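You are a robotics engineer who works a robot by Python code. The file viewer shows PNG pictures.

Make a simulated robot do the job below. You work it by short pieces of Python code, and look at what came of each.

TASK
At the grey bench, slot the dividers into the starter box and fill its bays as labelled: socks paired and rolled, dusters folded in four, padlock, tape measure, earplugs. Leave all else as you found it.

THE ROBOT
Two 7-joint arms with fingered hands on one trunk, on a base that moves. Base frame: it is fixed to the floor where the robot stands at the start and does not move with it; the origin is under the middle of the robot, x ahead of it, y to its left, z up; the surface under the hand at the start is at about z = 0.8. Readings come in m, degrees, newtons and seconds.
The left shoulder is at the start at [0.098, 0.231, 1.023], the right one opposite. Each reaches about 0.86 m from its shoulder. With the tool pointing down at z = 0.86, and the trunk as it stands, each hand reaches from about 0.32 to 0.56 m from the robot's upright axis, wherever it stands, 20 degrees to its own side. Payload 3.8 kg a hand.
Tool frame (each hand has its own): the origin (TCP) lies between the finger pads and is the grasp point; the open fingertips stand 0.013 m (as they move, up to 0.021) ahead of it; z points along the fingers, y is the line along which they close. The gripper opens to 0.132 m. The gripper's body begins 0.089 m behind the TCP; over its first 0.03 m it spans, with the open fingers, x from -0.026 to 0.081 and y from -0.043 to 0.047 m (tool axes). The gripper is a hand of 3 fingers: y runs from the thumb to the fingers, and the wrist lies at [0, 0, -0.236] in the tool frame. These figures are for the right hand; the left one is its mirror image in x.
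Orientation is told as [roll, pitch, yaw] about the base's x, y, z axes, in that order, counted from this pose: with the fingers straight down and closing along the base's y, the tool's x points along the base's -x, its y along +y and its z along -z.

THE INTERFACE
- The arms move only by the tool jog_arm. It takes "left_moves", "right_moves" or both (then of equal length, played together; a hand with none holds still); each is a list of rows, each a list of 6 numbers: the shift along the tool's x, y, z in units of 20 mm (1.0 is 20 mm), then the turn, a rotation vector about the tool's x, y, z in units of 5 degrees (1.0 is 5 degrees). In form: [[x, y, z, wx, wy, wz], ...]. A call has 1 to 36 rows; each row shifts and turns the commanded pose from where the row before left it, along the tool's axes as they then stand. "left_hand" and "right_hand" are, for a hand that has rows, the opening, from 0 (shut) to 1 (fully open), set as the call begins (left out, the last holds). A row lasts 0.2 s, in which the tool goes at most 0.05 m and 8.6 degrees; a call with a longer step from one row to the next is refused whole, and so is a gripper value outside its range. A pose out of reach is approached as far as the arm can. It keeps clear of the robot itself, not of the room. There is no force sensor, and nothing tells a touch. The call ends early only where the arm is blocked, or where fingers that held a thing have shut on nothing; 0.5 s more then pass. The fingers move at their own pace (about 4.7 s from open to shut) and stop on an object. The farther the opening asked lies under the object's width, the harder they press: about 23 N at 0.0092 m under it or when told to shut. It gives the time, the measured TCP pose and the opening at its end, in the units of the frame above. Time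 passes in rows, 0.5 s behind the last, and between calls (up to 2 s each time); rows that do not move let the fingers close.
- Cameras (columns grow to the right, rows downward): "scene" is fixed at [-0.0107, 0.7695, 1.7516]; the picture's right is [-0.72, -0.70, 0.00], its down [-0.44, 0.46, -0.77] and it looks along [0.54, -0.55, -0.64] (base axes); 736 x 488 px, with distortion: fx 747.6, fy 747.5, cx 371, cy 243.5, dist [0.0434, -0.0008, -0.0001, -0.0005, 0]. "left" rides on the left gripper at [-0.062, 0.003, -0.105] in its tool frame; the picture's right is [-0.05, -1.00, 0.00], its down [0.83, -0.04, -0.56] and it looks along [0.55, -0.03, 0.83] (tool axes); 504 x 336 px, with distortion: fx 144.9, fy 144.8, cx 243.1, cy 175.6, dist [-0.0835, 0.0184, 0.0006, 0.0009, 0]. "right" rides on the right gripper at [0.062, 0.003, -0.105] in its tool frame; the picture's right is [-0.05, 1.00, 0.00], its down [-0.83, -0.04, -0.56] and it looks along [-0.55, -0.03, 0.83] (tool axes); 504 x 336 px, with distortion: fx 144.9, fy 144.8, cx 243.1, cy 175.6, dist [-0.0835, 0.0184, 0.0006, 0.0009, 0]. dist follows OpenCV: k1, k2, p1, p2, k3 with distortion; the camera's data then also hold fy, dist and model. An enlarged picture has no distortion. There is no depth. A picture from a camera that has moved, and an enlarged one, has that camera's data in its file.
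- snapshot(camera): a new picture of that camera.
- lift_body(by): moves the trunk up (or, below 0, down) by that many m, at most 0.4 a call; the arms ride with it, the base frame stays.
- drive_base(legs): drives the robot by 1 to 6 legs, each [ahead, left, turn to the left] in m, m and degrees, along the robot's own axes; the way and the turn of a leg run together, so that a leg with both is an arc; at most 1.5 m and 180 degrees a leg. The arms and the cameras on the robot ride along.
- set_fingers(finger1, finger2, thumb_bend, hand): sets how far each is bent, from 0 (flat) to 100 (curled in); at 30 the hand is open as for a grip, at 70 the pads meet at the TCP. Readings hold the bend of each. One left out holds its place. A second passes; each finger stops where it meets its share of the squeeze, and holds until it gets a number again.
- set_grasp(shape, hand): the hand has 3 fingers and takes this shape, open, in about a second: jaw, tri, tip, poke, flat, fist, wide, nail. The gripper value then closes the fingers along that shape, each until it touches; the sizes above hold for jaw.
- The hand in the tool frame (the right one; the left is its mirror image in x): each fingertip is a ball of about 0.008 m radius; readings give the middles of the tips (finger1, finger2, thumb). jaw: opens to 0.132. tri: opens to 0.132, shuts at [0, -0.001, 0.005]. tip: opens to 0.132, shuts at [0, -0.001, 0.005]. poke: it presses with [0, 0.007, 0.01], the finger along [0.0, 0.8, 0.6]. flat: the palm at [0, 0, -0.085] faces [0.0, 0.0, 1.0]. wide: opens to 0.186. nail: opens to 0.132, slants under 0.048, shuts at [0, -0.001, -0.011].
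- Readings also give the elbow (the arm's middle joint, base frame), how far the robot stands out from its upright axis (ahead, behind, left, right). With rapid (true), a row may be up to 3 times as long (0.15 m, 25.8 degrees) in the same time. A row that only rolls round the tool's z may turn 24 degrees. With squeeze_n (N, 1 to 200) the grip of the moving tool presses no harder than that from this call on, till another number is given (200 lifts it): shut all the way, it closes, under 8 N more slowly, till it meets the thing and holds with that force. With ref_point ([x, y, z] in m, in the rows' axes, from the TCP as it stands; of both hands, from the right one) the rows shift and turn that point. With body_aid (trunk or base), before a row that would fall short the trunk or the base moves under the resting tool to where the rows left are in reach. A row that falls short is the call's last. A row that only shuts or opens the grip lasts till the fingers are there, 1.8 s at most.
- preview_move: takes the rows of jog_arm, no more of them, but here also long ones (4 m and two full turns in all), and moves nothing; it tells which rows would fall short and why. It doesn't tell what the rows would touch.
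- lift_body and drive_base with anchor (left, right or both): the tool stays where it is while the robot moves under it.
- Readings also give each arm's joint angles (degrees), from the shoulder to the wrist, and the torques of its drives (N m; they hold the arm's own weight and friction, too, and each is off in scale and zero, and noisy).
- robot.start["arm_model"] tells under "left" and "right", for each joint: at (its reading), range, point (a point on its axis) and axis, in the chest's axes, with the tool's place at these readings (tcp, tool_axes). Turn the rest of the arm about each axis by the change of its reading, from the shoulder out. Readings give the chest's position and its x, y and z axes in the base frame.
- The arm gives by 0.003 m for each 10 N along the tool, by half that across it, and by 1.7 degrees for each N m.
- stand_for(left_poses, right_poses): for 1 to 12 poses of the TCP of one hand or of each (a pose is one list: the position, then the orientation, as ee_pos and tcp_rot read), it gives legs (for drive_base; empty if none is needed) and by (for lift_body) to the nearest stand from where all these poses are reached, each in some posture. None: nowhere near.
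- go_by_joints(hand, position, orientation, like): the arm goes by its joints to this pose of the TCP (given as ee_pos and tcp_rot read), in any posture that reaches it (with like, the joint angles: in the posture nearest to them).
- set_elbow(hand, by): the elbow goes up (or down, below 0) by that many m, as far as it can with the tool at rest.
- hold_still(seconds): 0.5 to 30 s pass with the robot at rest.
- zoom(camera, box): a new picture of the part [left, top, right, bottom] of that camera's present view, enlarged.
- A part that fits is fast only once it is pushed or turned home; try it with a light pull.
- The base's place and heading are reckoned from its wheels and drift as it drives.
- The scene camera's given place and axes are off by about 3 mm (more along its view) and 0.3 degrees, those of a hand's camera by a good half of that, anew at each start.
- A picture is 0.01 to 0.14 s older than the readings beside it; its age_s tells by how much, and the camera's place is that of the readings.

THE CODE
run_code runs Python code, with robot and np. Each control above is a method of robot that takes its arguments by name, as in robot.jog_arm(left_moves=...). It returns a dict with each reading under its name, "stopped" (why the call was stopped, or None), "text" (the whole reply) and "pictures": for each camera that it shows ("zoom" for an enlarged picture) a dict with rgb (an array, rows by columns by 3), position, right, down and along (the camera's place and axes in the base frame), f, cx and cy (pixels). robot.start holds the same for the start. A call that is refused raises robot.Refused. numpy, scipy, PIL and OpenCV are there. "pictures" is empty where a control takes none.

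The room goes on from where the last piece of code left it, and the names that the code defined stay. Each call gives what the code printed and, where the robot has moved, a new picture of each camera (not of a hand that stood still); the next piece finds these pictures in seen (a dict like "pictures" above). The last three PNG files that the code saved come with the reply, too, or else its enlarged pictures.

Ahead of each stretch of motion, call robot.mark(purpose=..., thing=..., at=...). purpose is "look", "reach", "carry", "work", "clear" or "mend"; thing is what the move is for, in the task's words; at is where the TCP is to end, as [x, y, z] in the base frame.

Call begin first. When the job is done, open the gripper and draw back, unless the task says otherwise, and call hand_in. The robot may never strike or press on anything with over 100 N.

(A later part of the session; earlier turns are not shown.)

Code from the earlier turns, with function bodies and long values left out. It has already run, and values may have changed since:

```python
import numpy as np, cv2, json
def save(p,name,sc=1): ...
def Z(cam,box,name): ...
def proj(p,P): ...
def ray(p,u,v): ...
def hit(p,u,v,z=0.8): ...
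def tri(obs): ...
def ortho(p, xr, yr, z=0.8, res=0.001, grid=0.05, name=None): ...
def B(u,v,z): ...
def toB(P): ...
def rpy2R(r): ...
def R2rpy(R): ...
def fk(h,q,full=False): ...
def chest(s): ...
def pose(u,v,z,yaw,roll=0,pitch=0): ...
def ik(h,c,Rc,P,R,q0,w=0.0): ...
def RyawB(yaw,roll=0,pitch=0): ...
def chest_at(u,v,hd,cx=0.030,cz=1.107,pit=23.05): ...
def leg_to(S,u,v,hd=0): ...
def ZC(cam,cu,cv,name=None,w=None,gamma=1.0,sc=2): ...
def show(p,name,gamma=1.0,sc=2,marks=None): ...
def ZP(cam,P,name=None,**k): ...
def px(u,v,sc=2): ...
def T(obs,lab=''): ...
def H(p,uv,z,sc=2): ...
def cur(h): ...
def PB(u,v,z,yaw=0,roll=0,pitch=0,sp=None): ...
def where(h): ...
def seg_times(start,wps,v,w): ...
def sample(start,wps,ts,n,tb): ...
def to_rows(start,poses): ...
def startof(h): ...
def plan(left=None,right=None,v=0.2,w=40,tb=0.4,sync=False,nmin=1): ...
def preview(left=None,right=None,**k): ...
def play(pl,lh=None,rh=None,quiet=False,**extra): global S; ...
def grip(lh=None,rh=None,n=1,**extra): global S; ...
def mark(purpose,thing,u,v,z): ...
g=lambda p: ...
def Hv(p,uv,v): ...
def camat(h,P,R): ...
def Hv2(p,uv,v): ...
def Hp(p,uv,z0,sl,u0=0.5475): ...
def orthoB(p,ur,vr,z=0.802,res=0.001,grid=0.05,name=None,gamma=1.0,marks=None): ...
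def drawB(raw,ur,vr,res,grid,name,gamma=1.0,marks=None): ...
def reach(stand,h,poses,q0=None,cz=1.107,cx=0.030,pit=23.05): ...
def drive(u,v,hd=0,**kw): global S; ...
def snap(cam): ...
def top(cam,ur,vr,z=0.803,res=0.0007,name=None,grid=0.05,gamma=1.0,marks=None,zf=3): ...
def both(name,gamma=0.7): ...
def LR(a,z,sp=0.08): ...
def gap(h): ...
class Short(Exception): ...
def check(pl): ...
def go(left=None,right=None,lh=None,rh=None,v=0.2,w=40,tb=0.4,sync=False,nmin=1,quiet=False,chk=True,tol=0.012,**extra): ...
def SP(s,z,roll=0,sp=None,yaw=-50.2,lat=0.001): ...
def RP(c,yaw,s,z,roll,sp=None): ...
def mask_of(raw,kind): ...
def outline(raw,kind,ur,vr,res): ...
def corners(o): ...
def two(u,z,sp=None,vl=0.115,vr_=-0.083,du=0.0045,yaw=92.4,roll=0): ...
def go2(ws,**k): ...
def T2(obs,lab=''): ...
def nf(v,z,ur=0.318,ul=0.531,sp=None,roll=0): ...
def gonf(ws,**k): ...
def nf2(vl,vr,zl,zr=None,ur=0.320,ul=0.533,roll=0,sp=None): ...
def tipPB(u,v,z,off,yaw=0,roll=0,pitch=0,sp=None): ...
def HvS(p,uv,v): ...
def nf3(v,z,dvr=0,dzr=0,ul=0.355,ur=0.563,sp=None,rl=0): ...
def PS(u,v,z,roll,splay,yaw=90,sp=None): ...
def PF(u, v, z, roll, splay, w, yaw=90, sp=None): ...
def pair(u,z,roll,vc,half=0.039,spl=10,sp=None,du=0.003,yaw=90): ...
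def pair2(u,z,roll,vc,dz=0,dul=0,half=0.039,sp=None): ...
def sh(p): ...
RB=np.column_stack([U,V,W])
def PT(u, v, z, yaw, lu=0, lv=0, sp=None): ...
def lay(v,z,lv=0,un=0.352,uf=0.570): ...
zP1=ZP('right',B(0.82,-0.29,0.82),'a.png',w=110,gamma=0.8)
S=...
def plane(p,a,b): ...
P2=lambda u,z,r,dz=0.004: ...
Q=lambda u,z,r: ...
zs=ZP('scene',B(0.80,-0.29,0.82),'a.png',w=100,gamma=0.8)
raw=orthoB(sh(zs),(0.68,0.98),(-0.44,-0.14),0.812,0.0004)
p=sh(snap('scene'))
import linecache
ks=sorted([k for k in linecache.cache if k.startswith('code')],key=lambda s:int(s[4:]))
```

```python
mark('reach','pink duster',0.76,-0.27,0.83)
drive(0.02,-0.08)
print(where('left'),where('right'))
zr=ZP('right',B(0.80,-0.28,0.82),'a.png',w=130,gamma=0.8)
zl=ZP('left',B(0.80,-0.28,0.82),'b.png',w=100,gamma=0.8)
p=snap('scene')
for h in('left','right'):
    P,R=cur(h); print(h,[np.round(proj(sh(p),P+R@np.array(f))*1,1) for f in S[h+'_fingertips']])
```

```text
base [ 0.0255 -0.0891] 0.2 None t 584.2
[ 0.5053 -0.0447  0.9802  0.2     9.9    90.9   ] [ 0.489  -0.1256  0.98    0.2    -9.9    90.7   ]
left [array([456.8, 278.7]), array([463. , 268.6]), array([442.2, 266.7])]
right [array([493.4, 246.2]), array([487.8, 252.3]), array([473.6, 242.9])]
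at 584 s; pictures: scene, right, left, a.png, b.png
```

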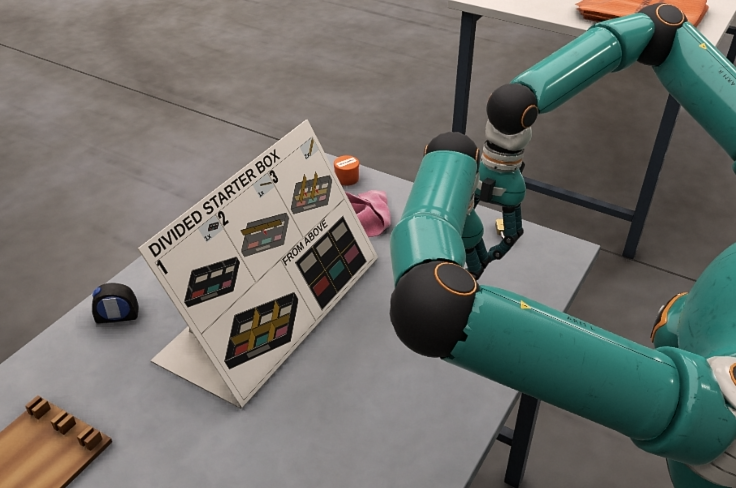

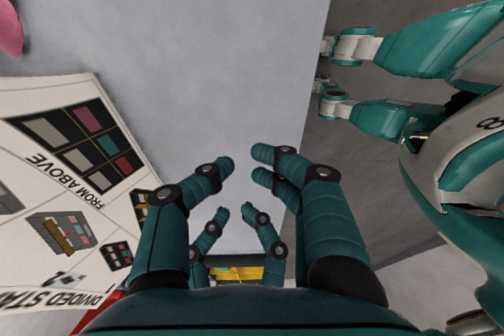

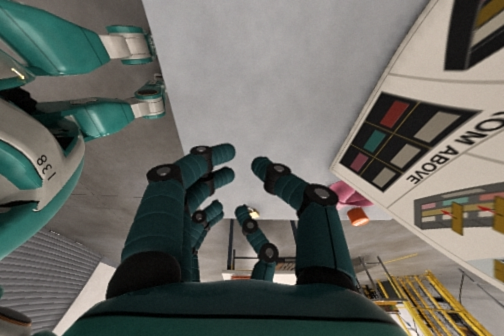

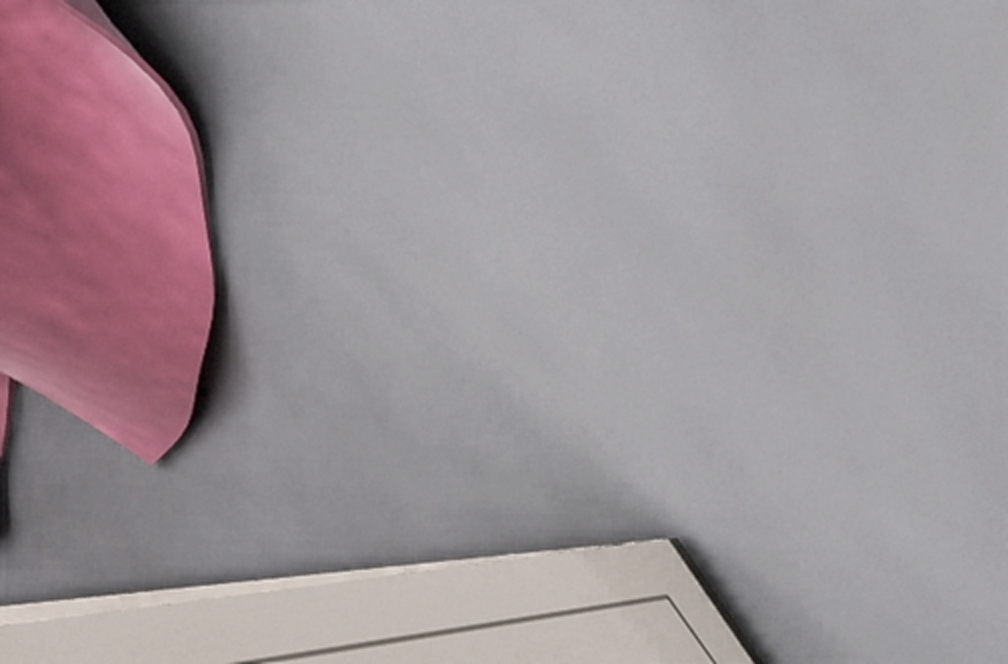

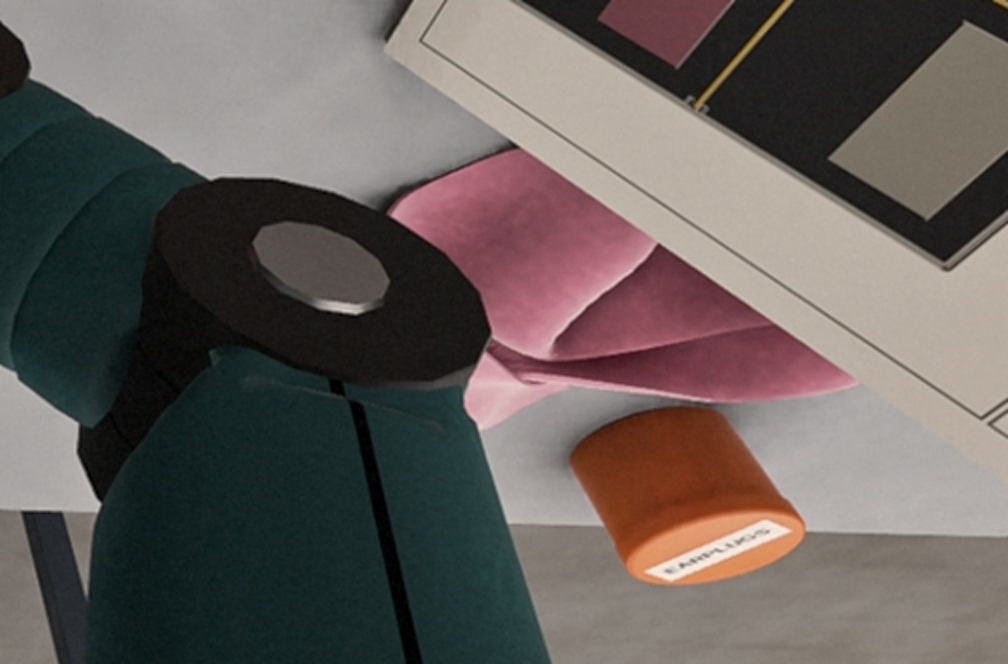

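```python
zc=ZP('scene',B(0.715,-0.2,0.8),'a.png',w=80,gamma=0.8)
print(H(zr,(680,540),0.80),H(zl,(385,50),0.80))
print(H(zr,(155,463),0.803))
```

```text
[ 0.7254 -0.1874  0.8   ] [ 0.7312 -0.1877  0.8   ]
[ 0.8192 -0.2038  0.803 ]
at 584 s; pictures: a.png
```

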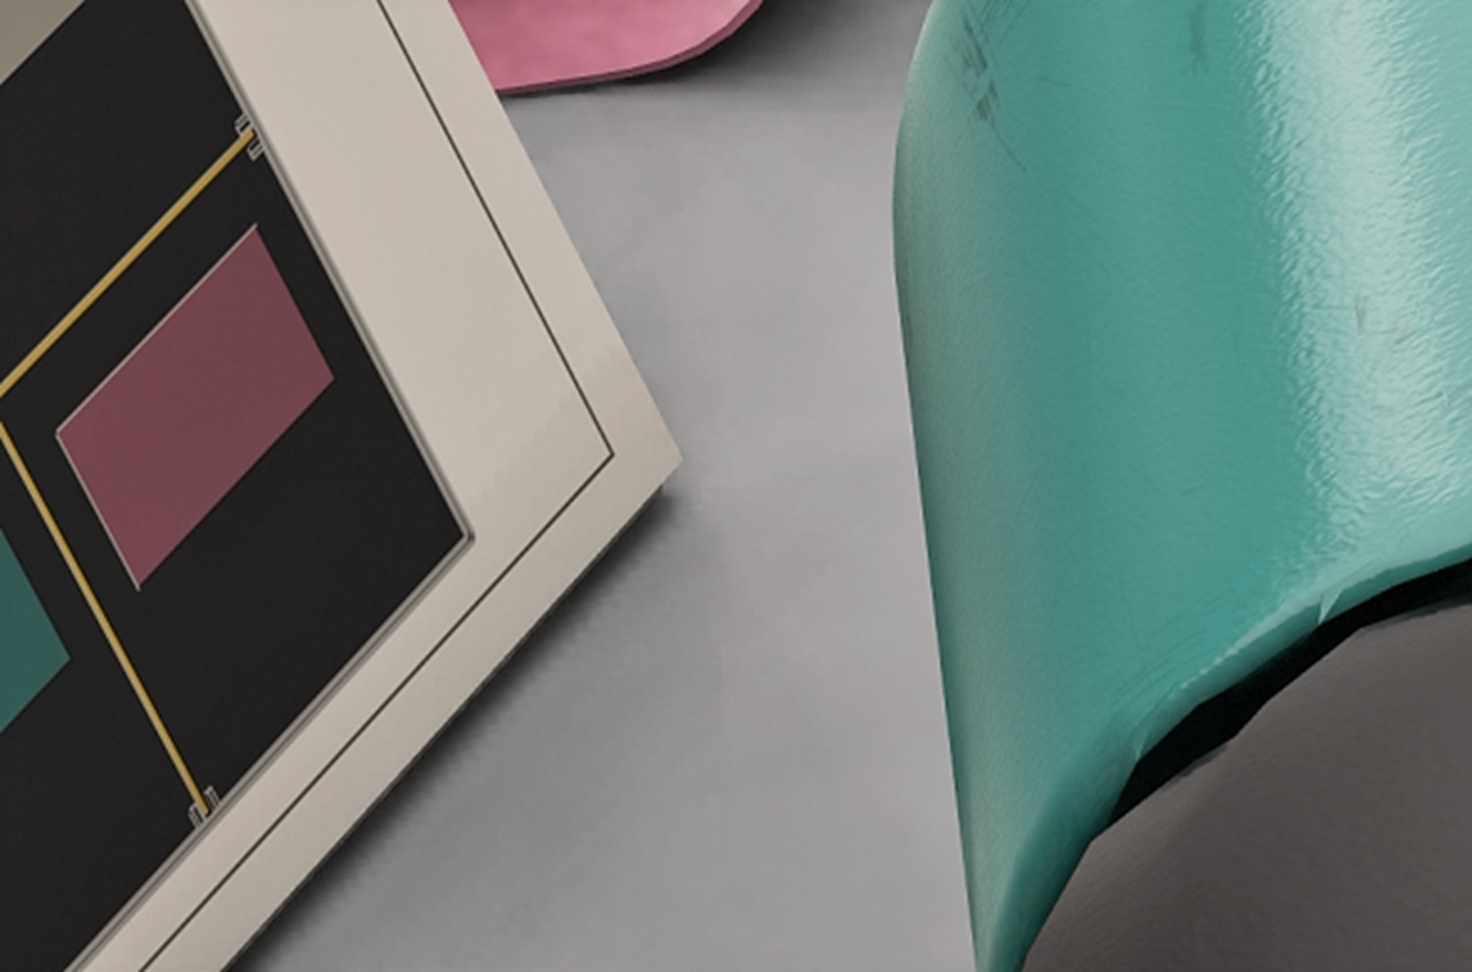

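```python
a=H(zc,(683,458),0.803); b=H(zr,(672,540),0.803); c=H(zl,(390,42),0.803)
print(a,b,c)
DR=np.round(((b+c)/2-a)[:2],4); print(DR)
zs2=sh(zs)
T2([(zs2,972,690),(zr,185,115)],'rim?')
for z_ in (0.815,0.825,0.835): print(z_,H(zs2,(970,640),z_),H(zs2,(930,530),z_),H(zs2,(850,460),z_))
print(reach((0.0255,-0.089,0),'right',[PT(0.70,-0.27,0.92,60,lu=25),PT(0.765,-0.27,0.83,60,lu=25)]))
```

```text
[ 0.7221 -0.1979  0.803 ] [ 0.7244 -0.1876  0.803 ] [ 0.7286 -0.1824  0.803 ]
[0.0044 0.0129]
rim? [ 0.7466 -0.246   0.8242] [array([ 9.2, 19.3]), array([-32.5,  -9.6])]
0.815 [ 0.7647 -0.2716  0.815 ] [ 0.7823 -0.2902  0.815 ] [ 0.8002 -0.2983  0.815 ]
0.825 [ 0.7583 -0.2605  0.825 ] [ 0.7756 -0.2789  0.825 ] [ 0.7934 -0.2869  0.825 ]
0.835 [ 0.7519 -0.2494  0.835 ] [ 0.769  -0.2676  0.835 ] [ 0.7866 -0.2756  0.835 ]
[(0, 0, [123, 58, -103, 84, 89, -58, -95]), (0, 0, [112, 44, -101, 58, 91, -51, -107])]
at 584 s; pictures: none, as the robot has not moved
```

```python
go(right=[PT(0.63,-0.24,0.96,105,lu=12),PT(0.742,-0.283,0.895,122,lu=22)],left=[PB(0.47,0.02,0.99,95,pitch=35),PB(0.43,0.07,1.0,102,pitch=70)],sync=True,v=0.18,rh=0.22,lh=0.16)
zr=ZP('right',B(0.79,-0.28,0.82),'a.png',w=200,gamma=0.8)
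zs=ZP('scene',B(0.78,-0.28,0.84),'b.png',w=110,gamma=0.8)
zl=ZP('left',B(0.78,-0.28,0.83),'c.png',w=84,gamma=0.8)
```

```text
left [  0.4302   0.0707   0.9999  -0.4     70.1    101.6   ] err mm [ 0.2  0.7 -0.1] deg [-0.1 -0.2 -0. ] grip 0.0224 t 587.8
right [  0.7424  -0.2821   0.8947 -18.9     11.6    120.3   ] err mm [ 0.4  0.9 -0.3] deg [-0.1 -0.1  0.2] grip 0.0284 t 587.8
at 588 s; pictures: scene, right, left, a.png, b.png, c.png
```

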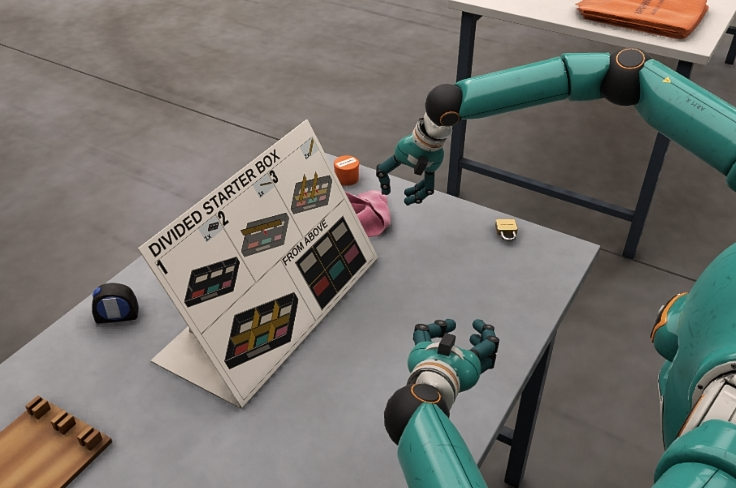

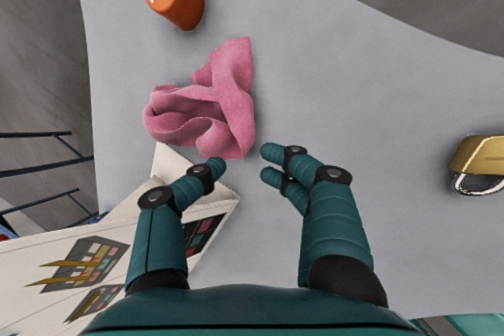

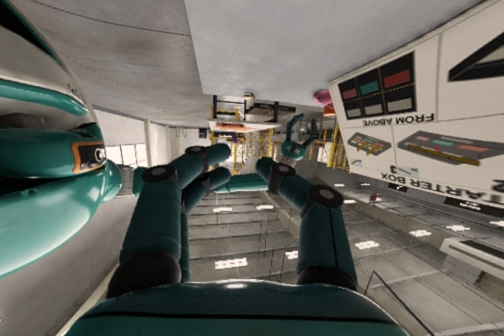

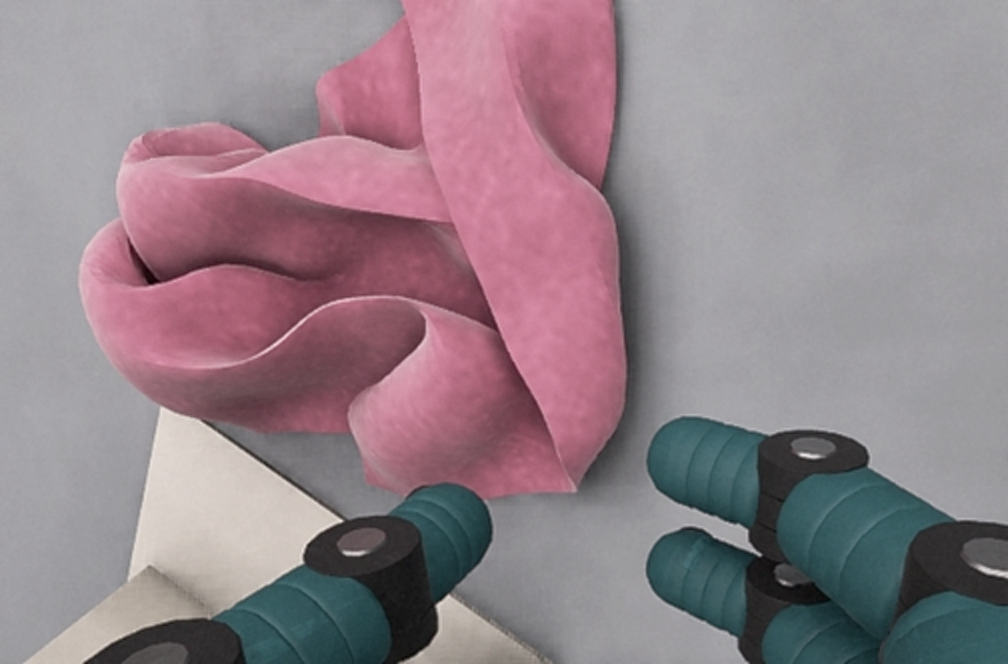

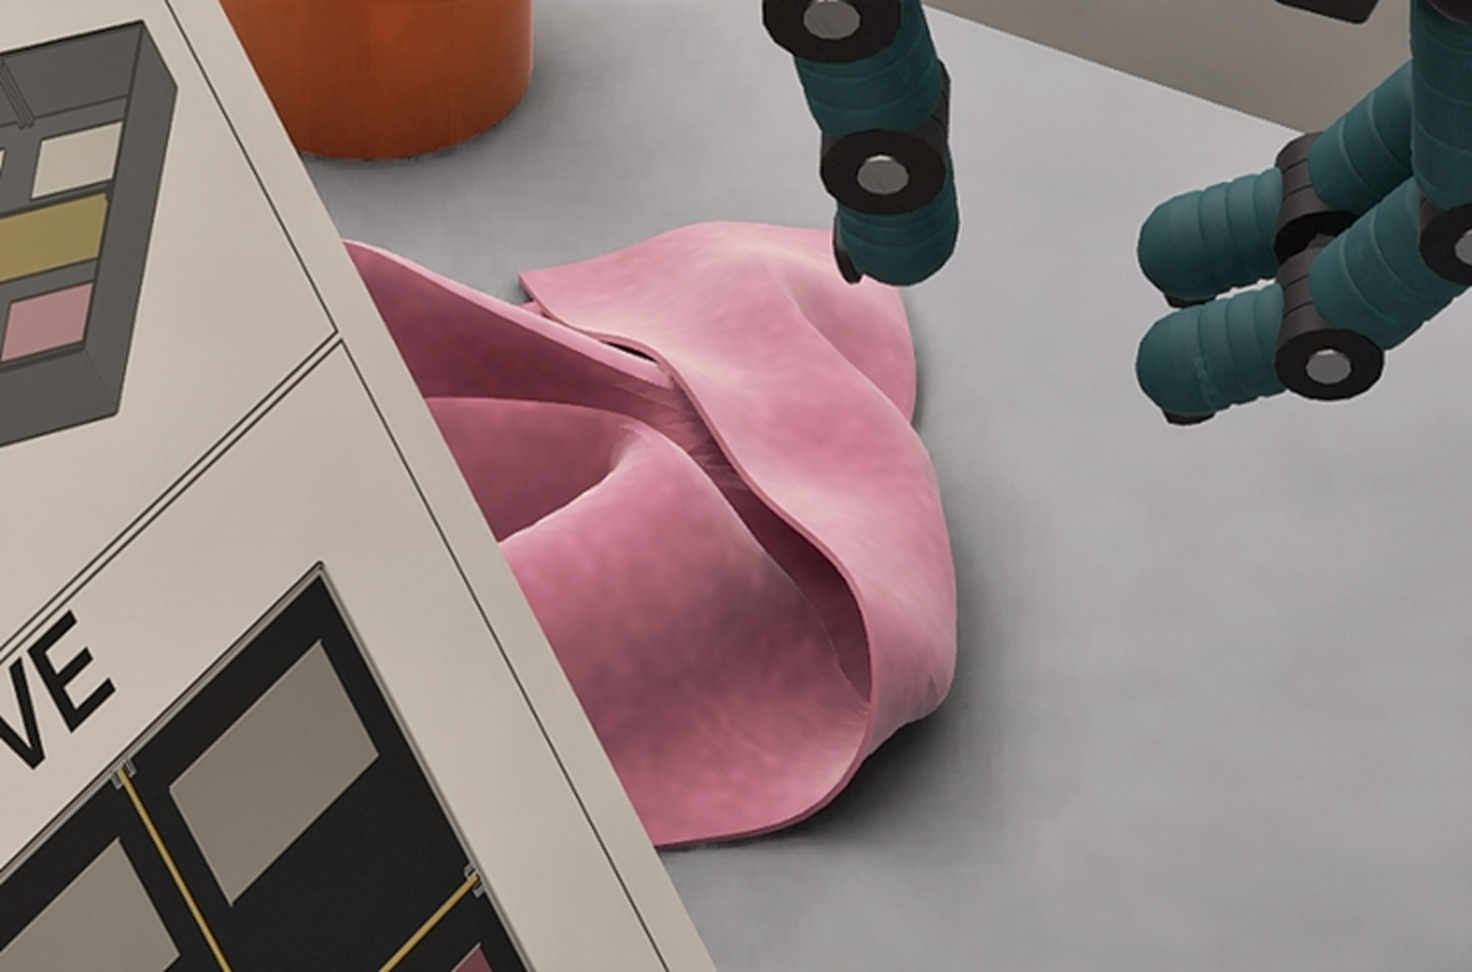

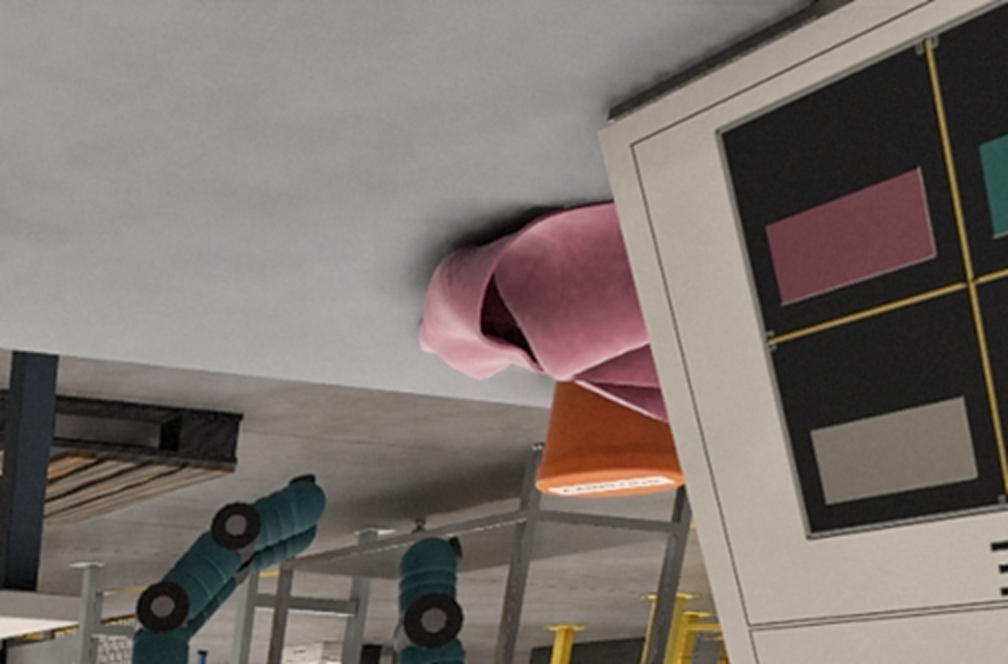

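```python
zP1s=dict(zP1); zP1s['position']=np.array(zP1['position'])+(B(0.0044,0.0019,0)-B(0,0,0))
def ray(p,uv):
    c=toB(np.array(p['position'])); d=H(p,uv,c[2]-0.1)-c
    al=RB.T@np.array(p['along'])
    d=d/np.linalg.norm(d)
    return c,(d if d@al>0 else -d)
def ray(p,uv):
    x,y=(uv[0]+0.5)/2-0.5,(uv[1]+0.5)/2-0.5
    if 'dist' in p and p['dist'] is not None and np.any(np.array(p['dist'])!=0):
        K=np.array([[p['f'],0,p['cx']],[0,p.get('fy',p['f']),p['cy']],[0,0,1.]])
        xn,yn=cv2.undistortPoints(np.array([[[x,y]]],float),K,np.array(p['dist'],float))[0,0]
    else: xn,yn=(x-p['cx'])/p['f'],(y-p['cy'])/p['f']
    d=np.array(p['along'])+xn*np.array(p['right'])+yn*np.array(p['down']); d=RB.T@d
    return toB(np.array(p['position'])),d/np.linalg.norm(d)
def mid(r1,r2):
    (c1,d1),(c2,d2)=r1,r2; t=np.linalg.lstsq(np.c_[d1,-d2],c2-c1,rcond=None)[0]
    a,b=c1+t[0]*d1,c2+t[1]*d2; return (a+b)/2,np.linalg.norm(a-b)
def curve(p1,pts,p2,poly):
    poly=np.array(poly,float); Q=np.vstack([np.linspace(poly[i],poly[i+1],25) for i in range(len(poly)-1)])
    R2=[ray(p2,q) for q in Q]
    for uv in pts:
        r1=ray(p1,uv); m=[mid(r1,r) for r in R2]; i=int(np.argmin([x[1] for x in m])); print(uv,np.round(m[i][0],4),round(m[i][1]*1000,1),Q[i].round())
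print(mid(ray(zr,(365,483)),ray(zP1s,(782,612))))
curve(zr,[(362,450),(348,410),(360,392),(385,375),(415,350),(426,325)],zP1s,[(782,612),(735,583),(680,568),(640,540),(605,490),(560,430),(520,392)])
curve(sh(zs),[(500,542),(560,510),(612,475)],zr,[(365,483),(362,450),(348,410),(360,392),(385,375),(415,350),(426,325)])
curve(zl,[(645,345),(600,365),(560,378)],zr,[(365,483),(362,450),(348,410),(360,392),(385,375),(415,350),(426,325)])
z2=ZP('right',B(0.81,-0.23,0.82),'a.png',w=84,gamma=0.8)
z3=ZP('right',B(0.84,-0.34,0.81),'b.png',w=110,gamma=0.8)
```

```text
(array([ 0.8294, -0.196 ,  0.7923]), np.float64(0.0005095102478922454))
(362, 450) [ 0.8216 -0.2244  0.8201] 0.0 [663. 556.]
(348, 410) [ 0.8323 -0.2325  0.8184] 0.1 [634. 532.]
(360, 392) [ 0.8301 -0.2411  0.8194] 0.1 [615. 505.]
(385, 375) [ 0.8222 -0.2531  0.8236] 0.3 [586. 465.]
(415, 350) [ 0.8139 -0.2674  0.8291] 0.2 [545. 416.]
(426, 325) [ 0.8133 -0.275   0.8309] 1.7 [520. 392.]
(500, 542) [ 0.8066 -0.2338  0.8443] 0.1 [364. 471.]
(560, 510) [ 0.8158 -0.2652  0.8263] 0.1 [412. 352.]
(612, 475) [ 0.8134 -0.2751  0.8281] 1.6 [426. 325.]
(645, 345) [ 0.8181 -0.2587  0.8285] 0.1 [394. 368.]
(600, 365) [ 0.8123 -0.2699  0.8323] 0.0 [417. 346.]
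(560, 378) [ 0.8084 -0.279   0.8357] 4.7 [426. 325.]
at 588 s; pictures: a.png, b.png
```

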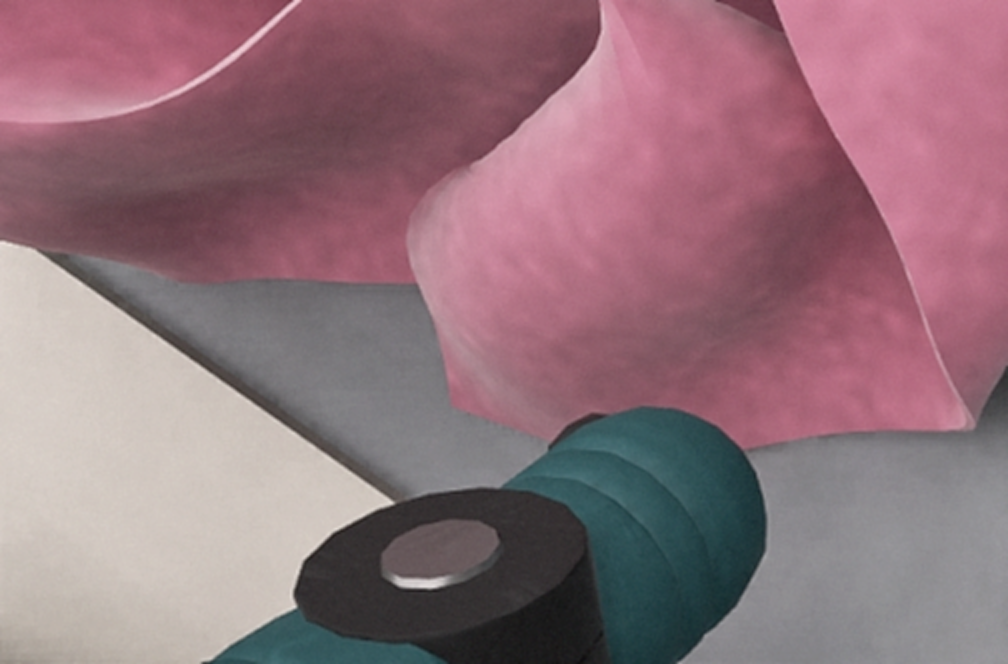

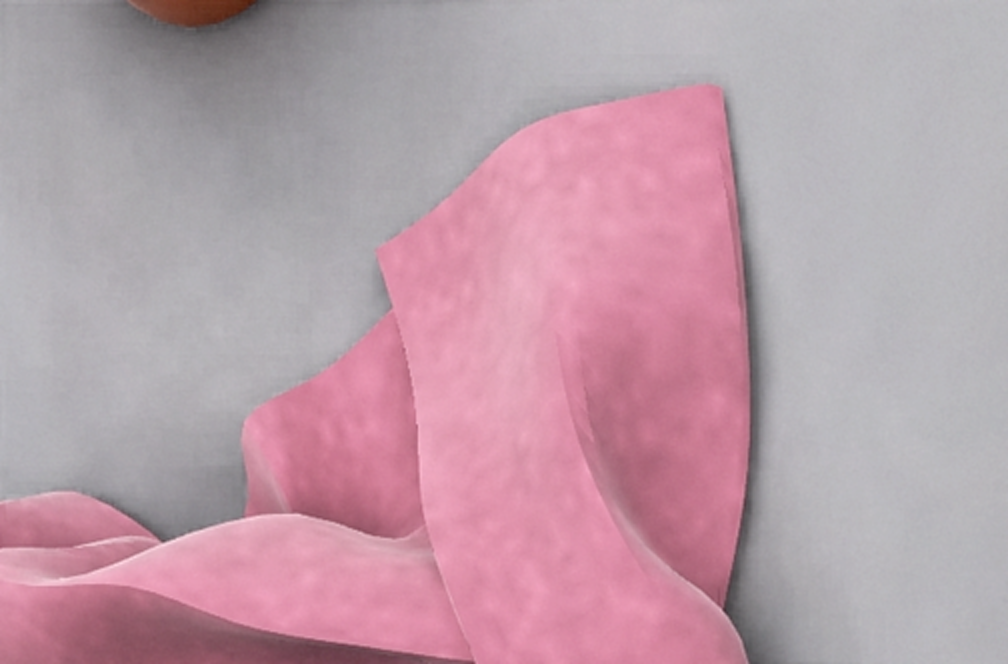

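```python
poly=[(426,325),(415,303),(380,297),(340,300),(300,325),(260,355),(200,367),(130,355)]
curve(zr,poly[1:],zP1s,[(520,392),(509,405),(507,430),(511,488),(517,540),(516,590),(503,615)])
print()
curve(sh(zs),[(630,425),(600,410),(560,402),(500,398),(430,398)],zr,poly)
print()
curve(zl,[(570,381),(610,385),(660,386)],zr,poly)
print('next fold')
curve(sh(zs),[(660,375),(600,345),(500,300),(400,255)],zr,[(450,222),(380,212),(300,198),(230,175),(150,172)])
curve(sh(zs),[(660,375),(600,345),(500,300),(400,255)],zr,[(425,148),(390,145),(340,136),(280,148),(230,172)])
z2=ZP('right',B(0.84,-0.275,0.83),'a.png',w=84,gamma=0.8)
```

```text
(415, 303) [ 0.8212 -0.276   0.8268] 3.6 [520. 392.]
(380, 297) [ 0.8313 -0.2731  0.8262] 0.0 [513. 400.]
(340, 300) [ 0.841  -0.2662  0.8289] 0.3 [507. 432.]
(300, 325) [ 0.8471 -0.2548  0.8338] 0.1 [510. 478.]
(260, 355) [ 0.8524 -0.2419  0.8395] 0.1 [516. 529.]
(200, 367) [ 0.8678 -0.2282  0.8428] 0.0 [516. 580.]
(130, 355) [ 0.8904 -0.2182  0.8448] 0.5 [503. 615.]

(630, 425) [ 0.8111 -0.2781  0.8361] 0.1 [425. 322.]
(600, 410) [ 0.8177 -0.2799  0.8352] 0.1 [409. 302.]
(560, 402) [ 0.8235 -0.2775  0.8361] 0.1 [387. 298.]
(500, 398) [ 0.8313 -0.2727  0.8369] 0.1 [357. 299.]
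(430, 398) [ 0.8385 -0.2641  0.8395] 0.1 [320. 312.]

(570, 381) [ 0.8098 -0.2781  0.8359] 1.4 [426. 325.]
(610, 385) [ 0.8242 -0.2772  0.8356] 0.0 [386. 298.]
(660, 386) [ 0.8363 -0.2689  0.8366] 0.2 [338. 301.]
next fold
(660, 375) [ 0.8202 -0.3013  0.8276] 0.3 [447. 222.]
(600, 345) [ 0.8288 -0.2975  0.8324] 0.2 [406. 216.]
(500, 300) [ 0.8432 -0.2916  0.8391] 0.1 [340. 205.]
(400, 255) [ 0.8583 -0.2866  0.8453] 0.3 [271. 188.]
(660, 375) [ 0.832  -0.3129  0.8198] 10.5 [425. 148.]
(600, 345) [ 0.8379 -0.3122  0.8198] 0.2 [425. 148.]
(500, 300) [ 0.8521 -0.3056  0.8271] 0.1 [359. 139.]
(400, 255) [ 0.864  -0.2954  0.8376] 0.1 [285. 147.]
at 588 s; pictures: a.png
```

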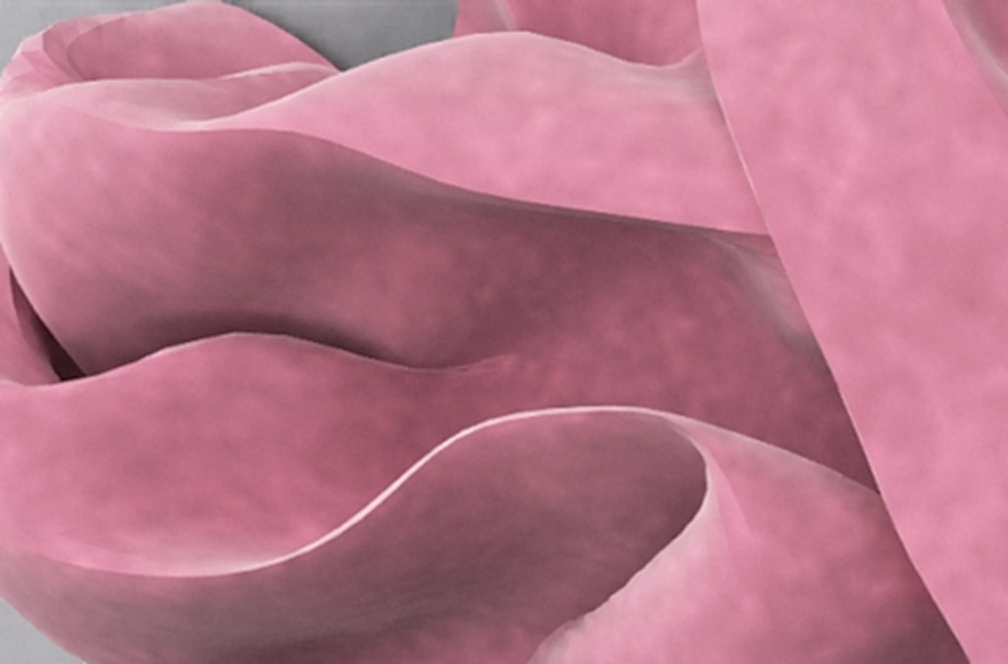

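```python
for lu in (24,30,35):
    w_=[PT(0.80,-0.275,0.885,70,lu=lu,lv=-12),PT(0.832,-0.265,0.858,48,lu=lu,lv=-18),PT(0.844,-0.259,0.830,48,lu=lu,lv=-18)]
    preview(right=w_)
    P,R,_=w_[-1]
    print([np.round(toB(P+R@np.array(x)),3) for x in ([0.012,0.016,0.005],[-0.012,0.016,0.005],[0,-0.017,0.004],[-0.028,0.06,-0.05],[-0.028,0.06,-0.09],[-0.06,0.02,-0.13],[0.09,0,-0.09])])
```

```text
13 right hand would fall short: row 11, 12, 13 (row 11: the arm is stretched; short by 0.019 m and 6.0 degrees; the last pose is in reach with the trunk moved by -0.1 m; with body_aid the robot looks for a place from which the rows are in reach)
right fingertips at the last pose, as now bent (base frame): [[0.858, -0.065, 0.817], [0.866, -0.045, 0.829], [0.902, -0.076, 0.829]]
[array([ 0.828, -0.256,  0.818]), array([ 0.84 , -0.239,  0.83 ]), array([ 0.859, -0.269,  0.828]), array([ 0.793, -0.216,  0.88 ]), array([ 0.778, -0.229,  0.915]), array([ 0.81 , -0.244,  0.97 ]), array([ 0.763, -0.35 ,  0.865])]
13 right hand would fall short: row 12, 13 (row 12: the arm is stretched; short by 0.009 m and 1.0 degrees; the last pose is in reach with the trunk moved by -0.05 m; with body_aid the robot looks for a place from which the rows are in reach)
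right fingertips at the last pose, as now bent (base frame): [[0.86, -0.064, 0.815], [0.866, -0.045, 0.828], [0.902, -0.076, 0.831]]
[array([ 0.829, -0.256,  0.816]), array([ 0.84 , -0.239,  0.829]), array([ 0.859, -0.269,  0.83 ]), array([ 0.788, -0.216,  0.875]), array([ 0.769, -0.229,  0.908]), array([ 0.795, -0.244,  0.965]), array([ 0.759, -0.35 ,  0.856])]
13 every row is in reach
right fingertips at the last pose, as now bent (base frame): [[0.861, -0.064, 0.813], [0.866, -0.045, 0.827], [0.902, -0.076, 0.832]]
[array([ 0.83 , -0.256,  0.815]), array([ 0.84 , -0.239,  0.829]), array([ 0.859, -0.269,  0.831]), array([ 0.785, -0.216,  0.87 ]), array([ 0.763, -0.229,  0.901]), array([ 0.784, -0.244,  0.96 ]), array([ 0.757, -0.35 ,  0.849])]
at 588 s; pictures: scene
```

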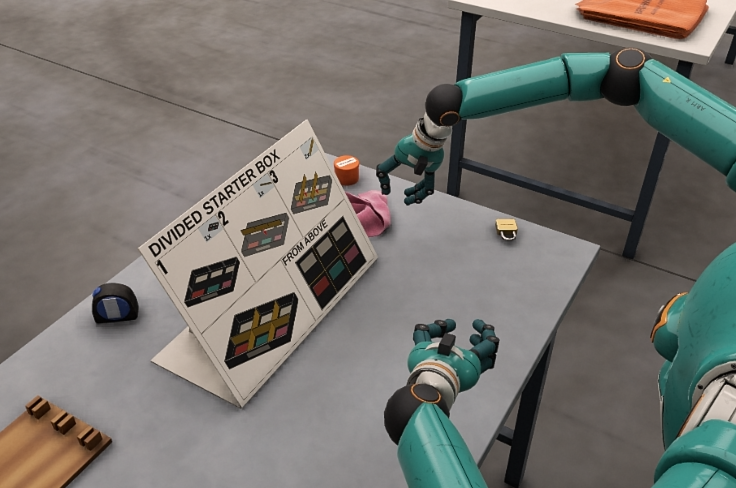

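```python
curve(sh(zs),[(860,760),(875,700),(868,620),(835,555),(760,490),(700,410),(655,355)],zr,[(575,488),(555,455),(540,405),(497,330),(450,220),(425,140),(405,20)])
print('ridge')
curve(zl,[(425,345),(450,365),(480,378)],zr,[(600,465),(625,410),(622,330),(615,230),(600,190),(550,160),(520,100)])
print('outer');
for uv in [(600,465),(625,410),(624,330),(618,230)]: print(H(zr,uv,0.81),H(zr,uv,0.82))
print('lobe')
curve(zl,[(495,280),(510,310),(535,355)],zr,[(426,325),(460,322),(497,332),(540,405)])
```

```text
(860, 760) [ 0.7559 -0.2536  0.8104] 0.8 [575. 488.]
(875, 700) [ 0.7551 -0.2573  0.8195] 0.1 [575. 488.]
(868, 620) [ 0.7605 -0.264   0.8281] 0.0 [562. 466.]
(835, 555) [ 0.772  -0.2736  0.8296] 0.0 [543. 415.]
(760, 490) [ 0.7909 -0.2833  0.8282] 0.2 [506. 346.]
(700, 410) [ 0.8093 -0.2954  0.8287] 0.1 [470. 266.]
(655, 355) [ 0.8234 -0.3053  0.8276] 0.0 [444. 200.]
ridge
(425, 345) [ 0.7862 -0.3239  0.8161] 0.0 [609. 213.]
(450, 365) [ 0.7998 -0.3269  0.8206] 0.2 [567. 170.]
(480, 378) [ 0.8183 -0.3338  0.8214] 0.7 [520. 100.]
outer
Traceback (most recent call last):
  File "code233", line 5, in <module>
    for uv in [(600,465),(625,410),(624,330),(618,230)]: print(H(zr,uv,0.81),H(zr,uv,0.82))
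                                                               ~^^^^^^^^^^^^
  File "code19", line 11, in H
    def H(p,uv,z,sc=2): return toB(hit(p,*px(*uv,sc),z))
                                   ~~~^^^^^^^^^^^^^^^^^
  File "code4", line 23, in hit
    d=ray(p,u,v); t=(z-p['position'][2])/d[2]; return p['position']+t*d
TypeError: ray() takes 2 positional arguments but 3 were given
at 588 s; pictures: none, as the robot has not moved
```

```python
rayB=ray
import ast
for k in ks:
    src=''.join(linecache.getlines(k))
    for nd in ast.parse(src).body:
        if isinstance(nd,ast.FunctionDef) and nd.name in('ray','mid','curve','plane','lay'):
            print(k,nd.name)
            if nd.name=='ray': raysrc=ast.get_source_segment(src,nd)
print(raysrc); exec(raysrc)
def curve(p1,pts,p2,poly):
    poly=np.array(poly,float); Q_=np.vstack([np.linspace(poly[i],poly[i+1],25) for i in range(len(poly)-1)])
    R2=[rayB(p2,q) for q in Q_]
    for uv in pts:
        r1=rayB(p1,uv); m=[mid(r1,r) for r in R2]; i=int(np.argmin([x[1] for x in m])); print(uv,np.round(m[i][0],4),round(m[i][1]*1000,1),Q_[i].round())
for uv in [(600,465),(625,410),(624,330),(618,230)]: print(H(zr,uv,0.81),H(zr,uv,0.82))
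curve(zl,[(495,280),(510,310),(535,355)],zr,[(426,325),(460,322),(497,332),(540,405)])
print(H(zc,(683,458),0.803))
```

```text
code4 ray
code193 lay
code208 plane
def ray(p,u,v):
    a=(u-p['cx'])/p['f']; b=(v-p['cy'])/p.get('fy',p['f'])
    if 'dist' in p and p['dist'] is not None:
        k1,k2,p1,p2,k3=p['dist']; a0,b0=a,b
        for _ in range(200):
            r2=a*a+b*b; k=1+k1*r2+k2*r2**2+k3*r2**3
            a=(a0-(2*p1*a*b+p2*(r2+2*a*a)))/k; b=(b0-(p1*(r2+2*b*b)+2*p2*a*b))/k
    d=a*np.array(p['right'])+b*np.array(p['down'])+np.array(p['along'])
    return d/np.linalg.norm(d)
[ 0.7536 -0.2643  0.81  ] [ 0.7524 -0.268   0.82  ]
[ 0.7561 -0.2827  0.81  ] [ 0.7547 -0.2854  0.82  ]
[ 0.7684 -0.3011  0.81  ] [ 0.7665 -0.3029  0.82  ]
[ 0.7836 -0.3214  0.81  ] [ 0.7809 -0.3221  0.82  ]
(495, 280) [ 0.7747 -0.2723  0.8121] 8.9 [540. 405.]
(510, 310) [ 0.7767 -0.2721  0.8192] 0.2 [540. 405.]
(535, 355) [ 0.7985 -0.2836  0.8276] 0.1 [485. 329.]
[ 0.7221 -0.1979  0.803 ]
at 588 s; pictures: none, as the robot has not moved
```

```python
mark('reach','pink duster',0.763,-0.275,0.822)
go(right=[PT(0.757,-0.275,0.85,125,lu=18),PT(0.763,-0.275,0.822,125,lu=18,sp=0.05)],v=0.08,tb=0.2,rh=0.24)
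zr=ZP('right',B(0.765,-0.275,0.82),'a.png',w=130,gamma=0.8)
zl=ZP('left',B(0.765,-0.275,0.83),'c.png',w=60,gamma=0.8)
```

```text
Traceback (most recent call last):
  File "code235", line 2, in <module>
    go(right=[PT(0.757,-0.275,0.85,125,lu=18),PT(0.763,-0.275,0.822,125,lu=18,sp=0.05)],v=0.08,tb=0.2,rh=0.24)
    ~~^^^^^^^^^^^^^^^^^^^^^^^^^^^^^^^^^^^^^^^^^^^^^^^^^^^^^^^^^^^^^^^^^^^^^^^^^^^^^^^^^^^^^^^^^^^^^^^^^^^^^^^^
  File "code71", line 9, in go
    if chk: check(pl)
            ~~~~~^^^^
  File "code71", line 6, in check
    if 'every row is in reach' not in r['text']: raise Short(r['text'])
                                                 ^^^^^^^^^^^^^^^^^^^^^^
Short: right hand would fall short: row 2, 3, 4, 6 (row 2: joint 7 at its end (1 is at the shoulder); short by 0.007 m and 1.0 degrees; another posture of the arm reaches the last pose; with body_aid the robot looks for a place from which the rows are in reach)
right fingertips at the last pose, as now bent (base frame): [[0.801, -0.124, 0.814], [0.783, -0.108, 0.809], [0.821, -0.083, 0.824]]
at 588 s; pictures: scene
```

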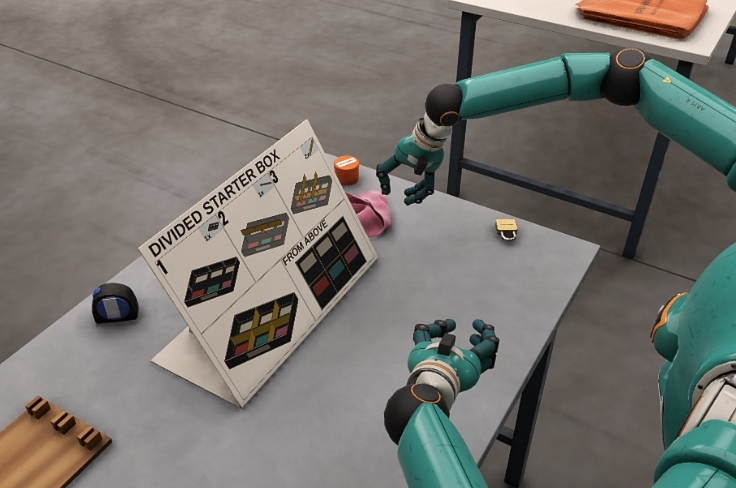

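```python
go(right=[PT(0.757,-0.275,0.85,118,lu=20),PT(0.763,-0.275,0.822,117,lu=20,sp=0.05)],v=0.08,tb=0.2,rh=0.24)
zr=ZP('right',B(0.765,-0.275,0.82),'a.png',w=130,gamma=0.8)
zl=ZP('left',B(0.765,-0.275,0.83),'c.png',w=60,gamma=0.8)
```

```text
right [  0.7631  -0.2744   0.8223 -17.9      8.9    115.8   ] err mm [0.1 0.6 0.3] deg [0.  0.1 0.2] grip 0.0313 t 589.6
at 590 s; pictures: scene, right, a.png, c.png
```

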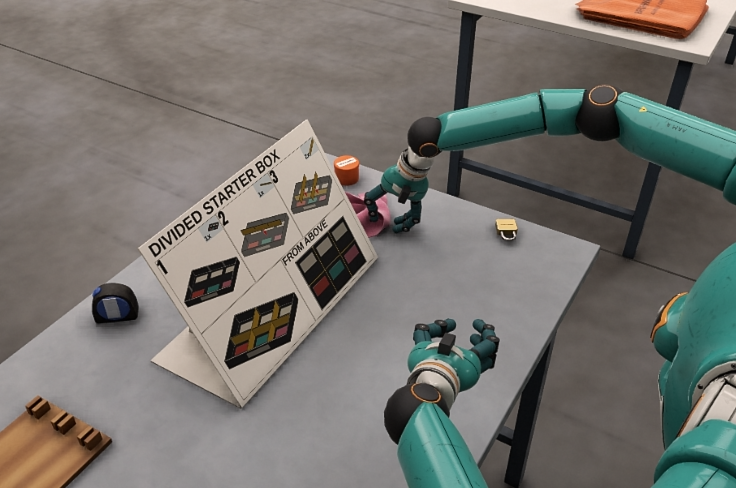

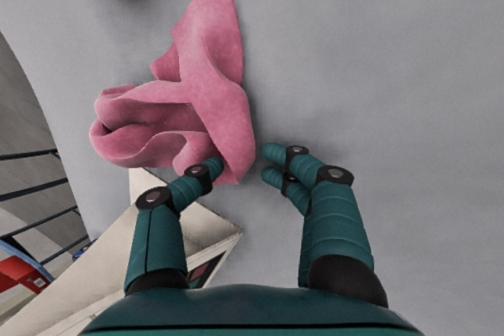

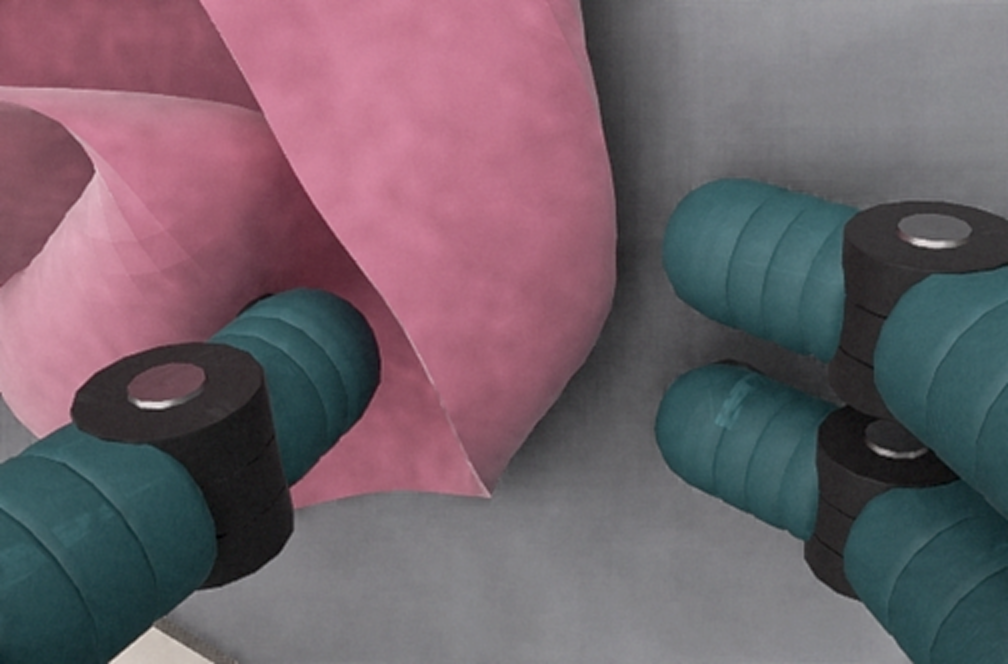

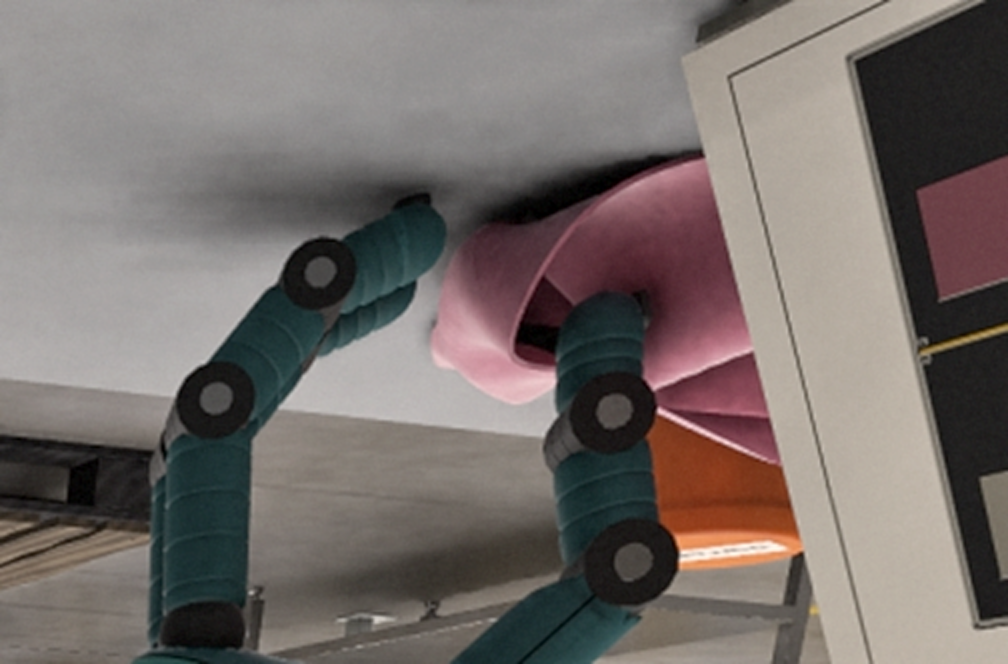

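```python
grip(rh=0)
print(gap('right'))
mark('work','pink duster',0.49,-0.13,1.16)
go(right=[PT(0.735,-0.29,0.875,112,lu=20)],v=0.1)
print(gap('right'))
assert max(gap('right'))>0.003
go(right=[PT(0.66,-0.29,0.97,102,lu=16),PT(0.56,-0.22,1.08,92,lu=12),PT(0.49,-0.14,1.16,85,lu=8)],v=0.17)
print(gap('right'))
ps=ZP('scene',B(0.49,-0.14,1.02),'a.png',w=280,gamma=0.7)
pl=ZP('left',B(0.49,-0.14,1.03),'b.png',w=220,gamma=0.7)
pr=ZP('right',B(0.49,-0.14,1.05),'c.png',w=200,gamma=0.7)
```

```text
right [  0.7631  -0.2744   0.822  -17.9      8.9    115.8   ] grip 0.0 [71.0, 71.0, 70.0] None
[0.008  0.0078]
right [  0.7351  -0.2895   0.8753 -18.5      7.5    111.1   ] err mm [0.1 0.5 0.3] deg [-0.2  0.1  0.3] grip 0.0 t 593.6
[0.008  0.0078]
right [ 0.4895 -0.1394  1.1598 -7.7    -0.7    85.2   ] err mm [-0.5  0.6 -0.2] deg [0.  0.3 0.2] grip 0.0 t 597.2
[0.008  0.0068]
at 599 s; pictures: scene, right, a.png, b.png, c.png
```

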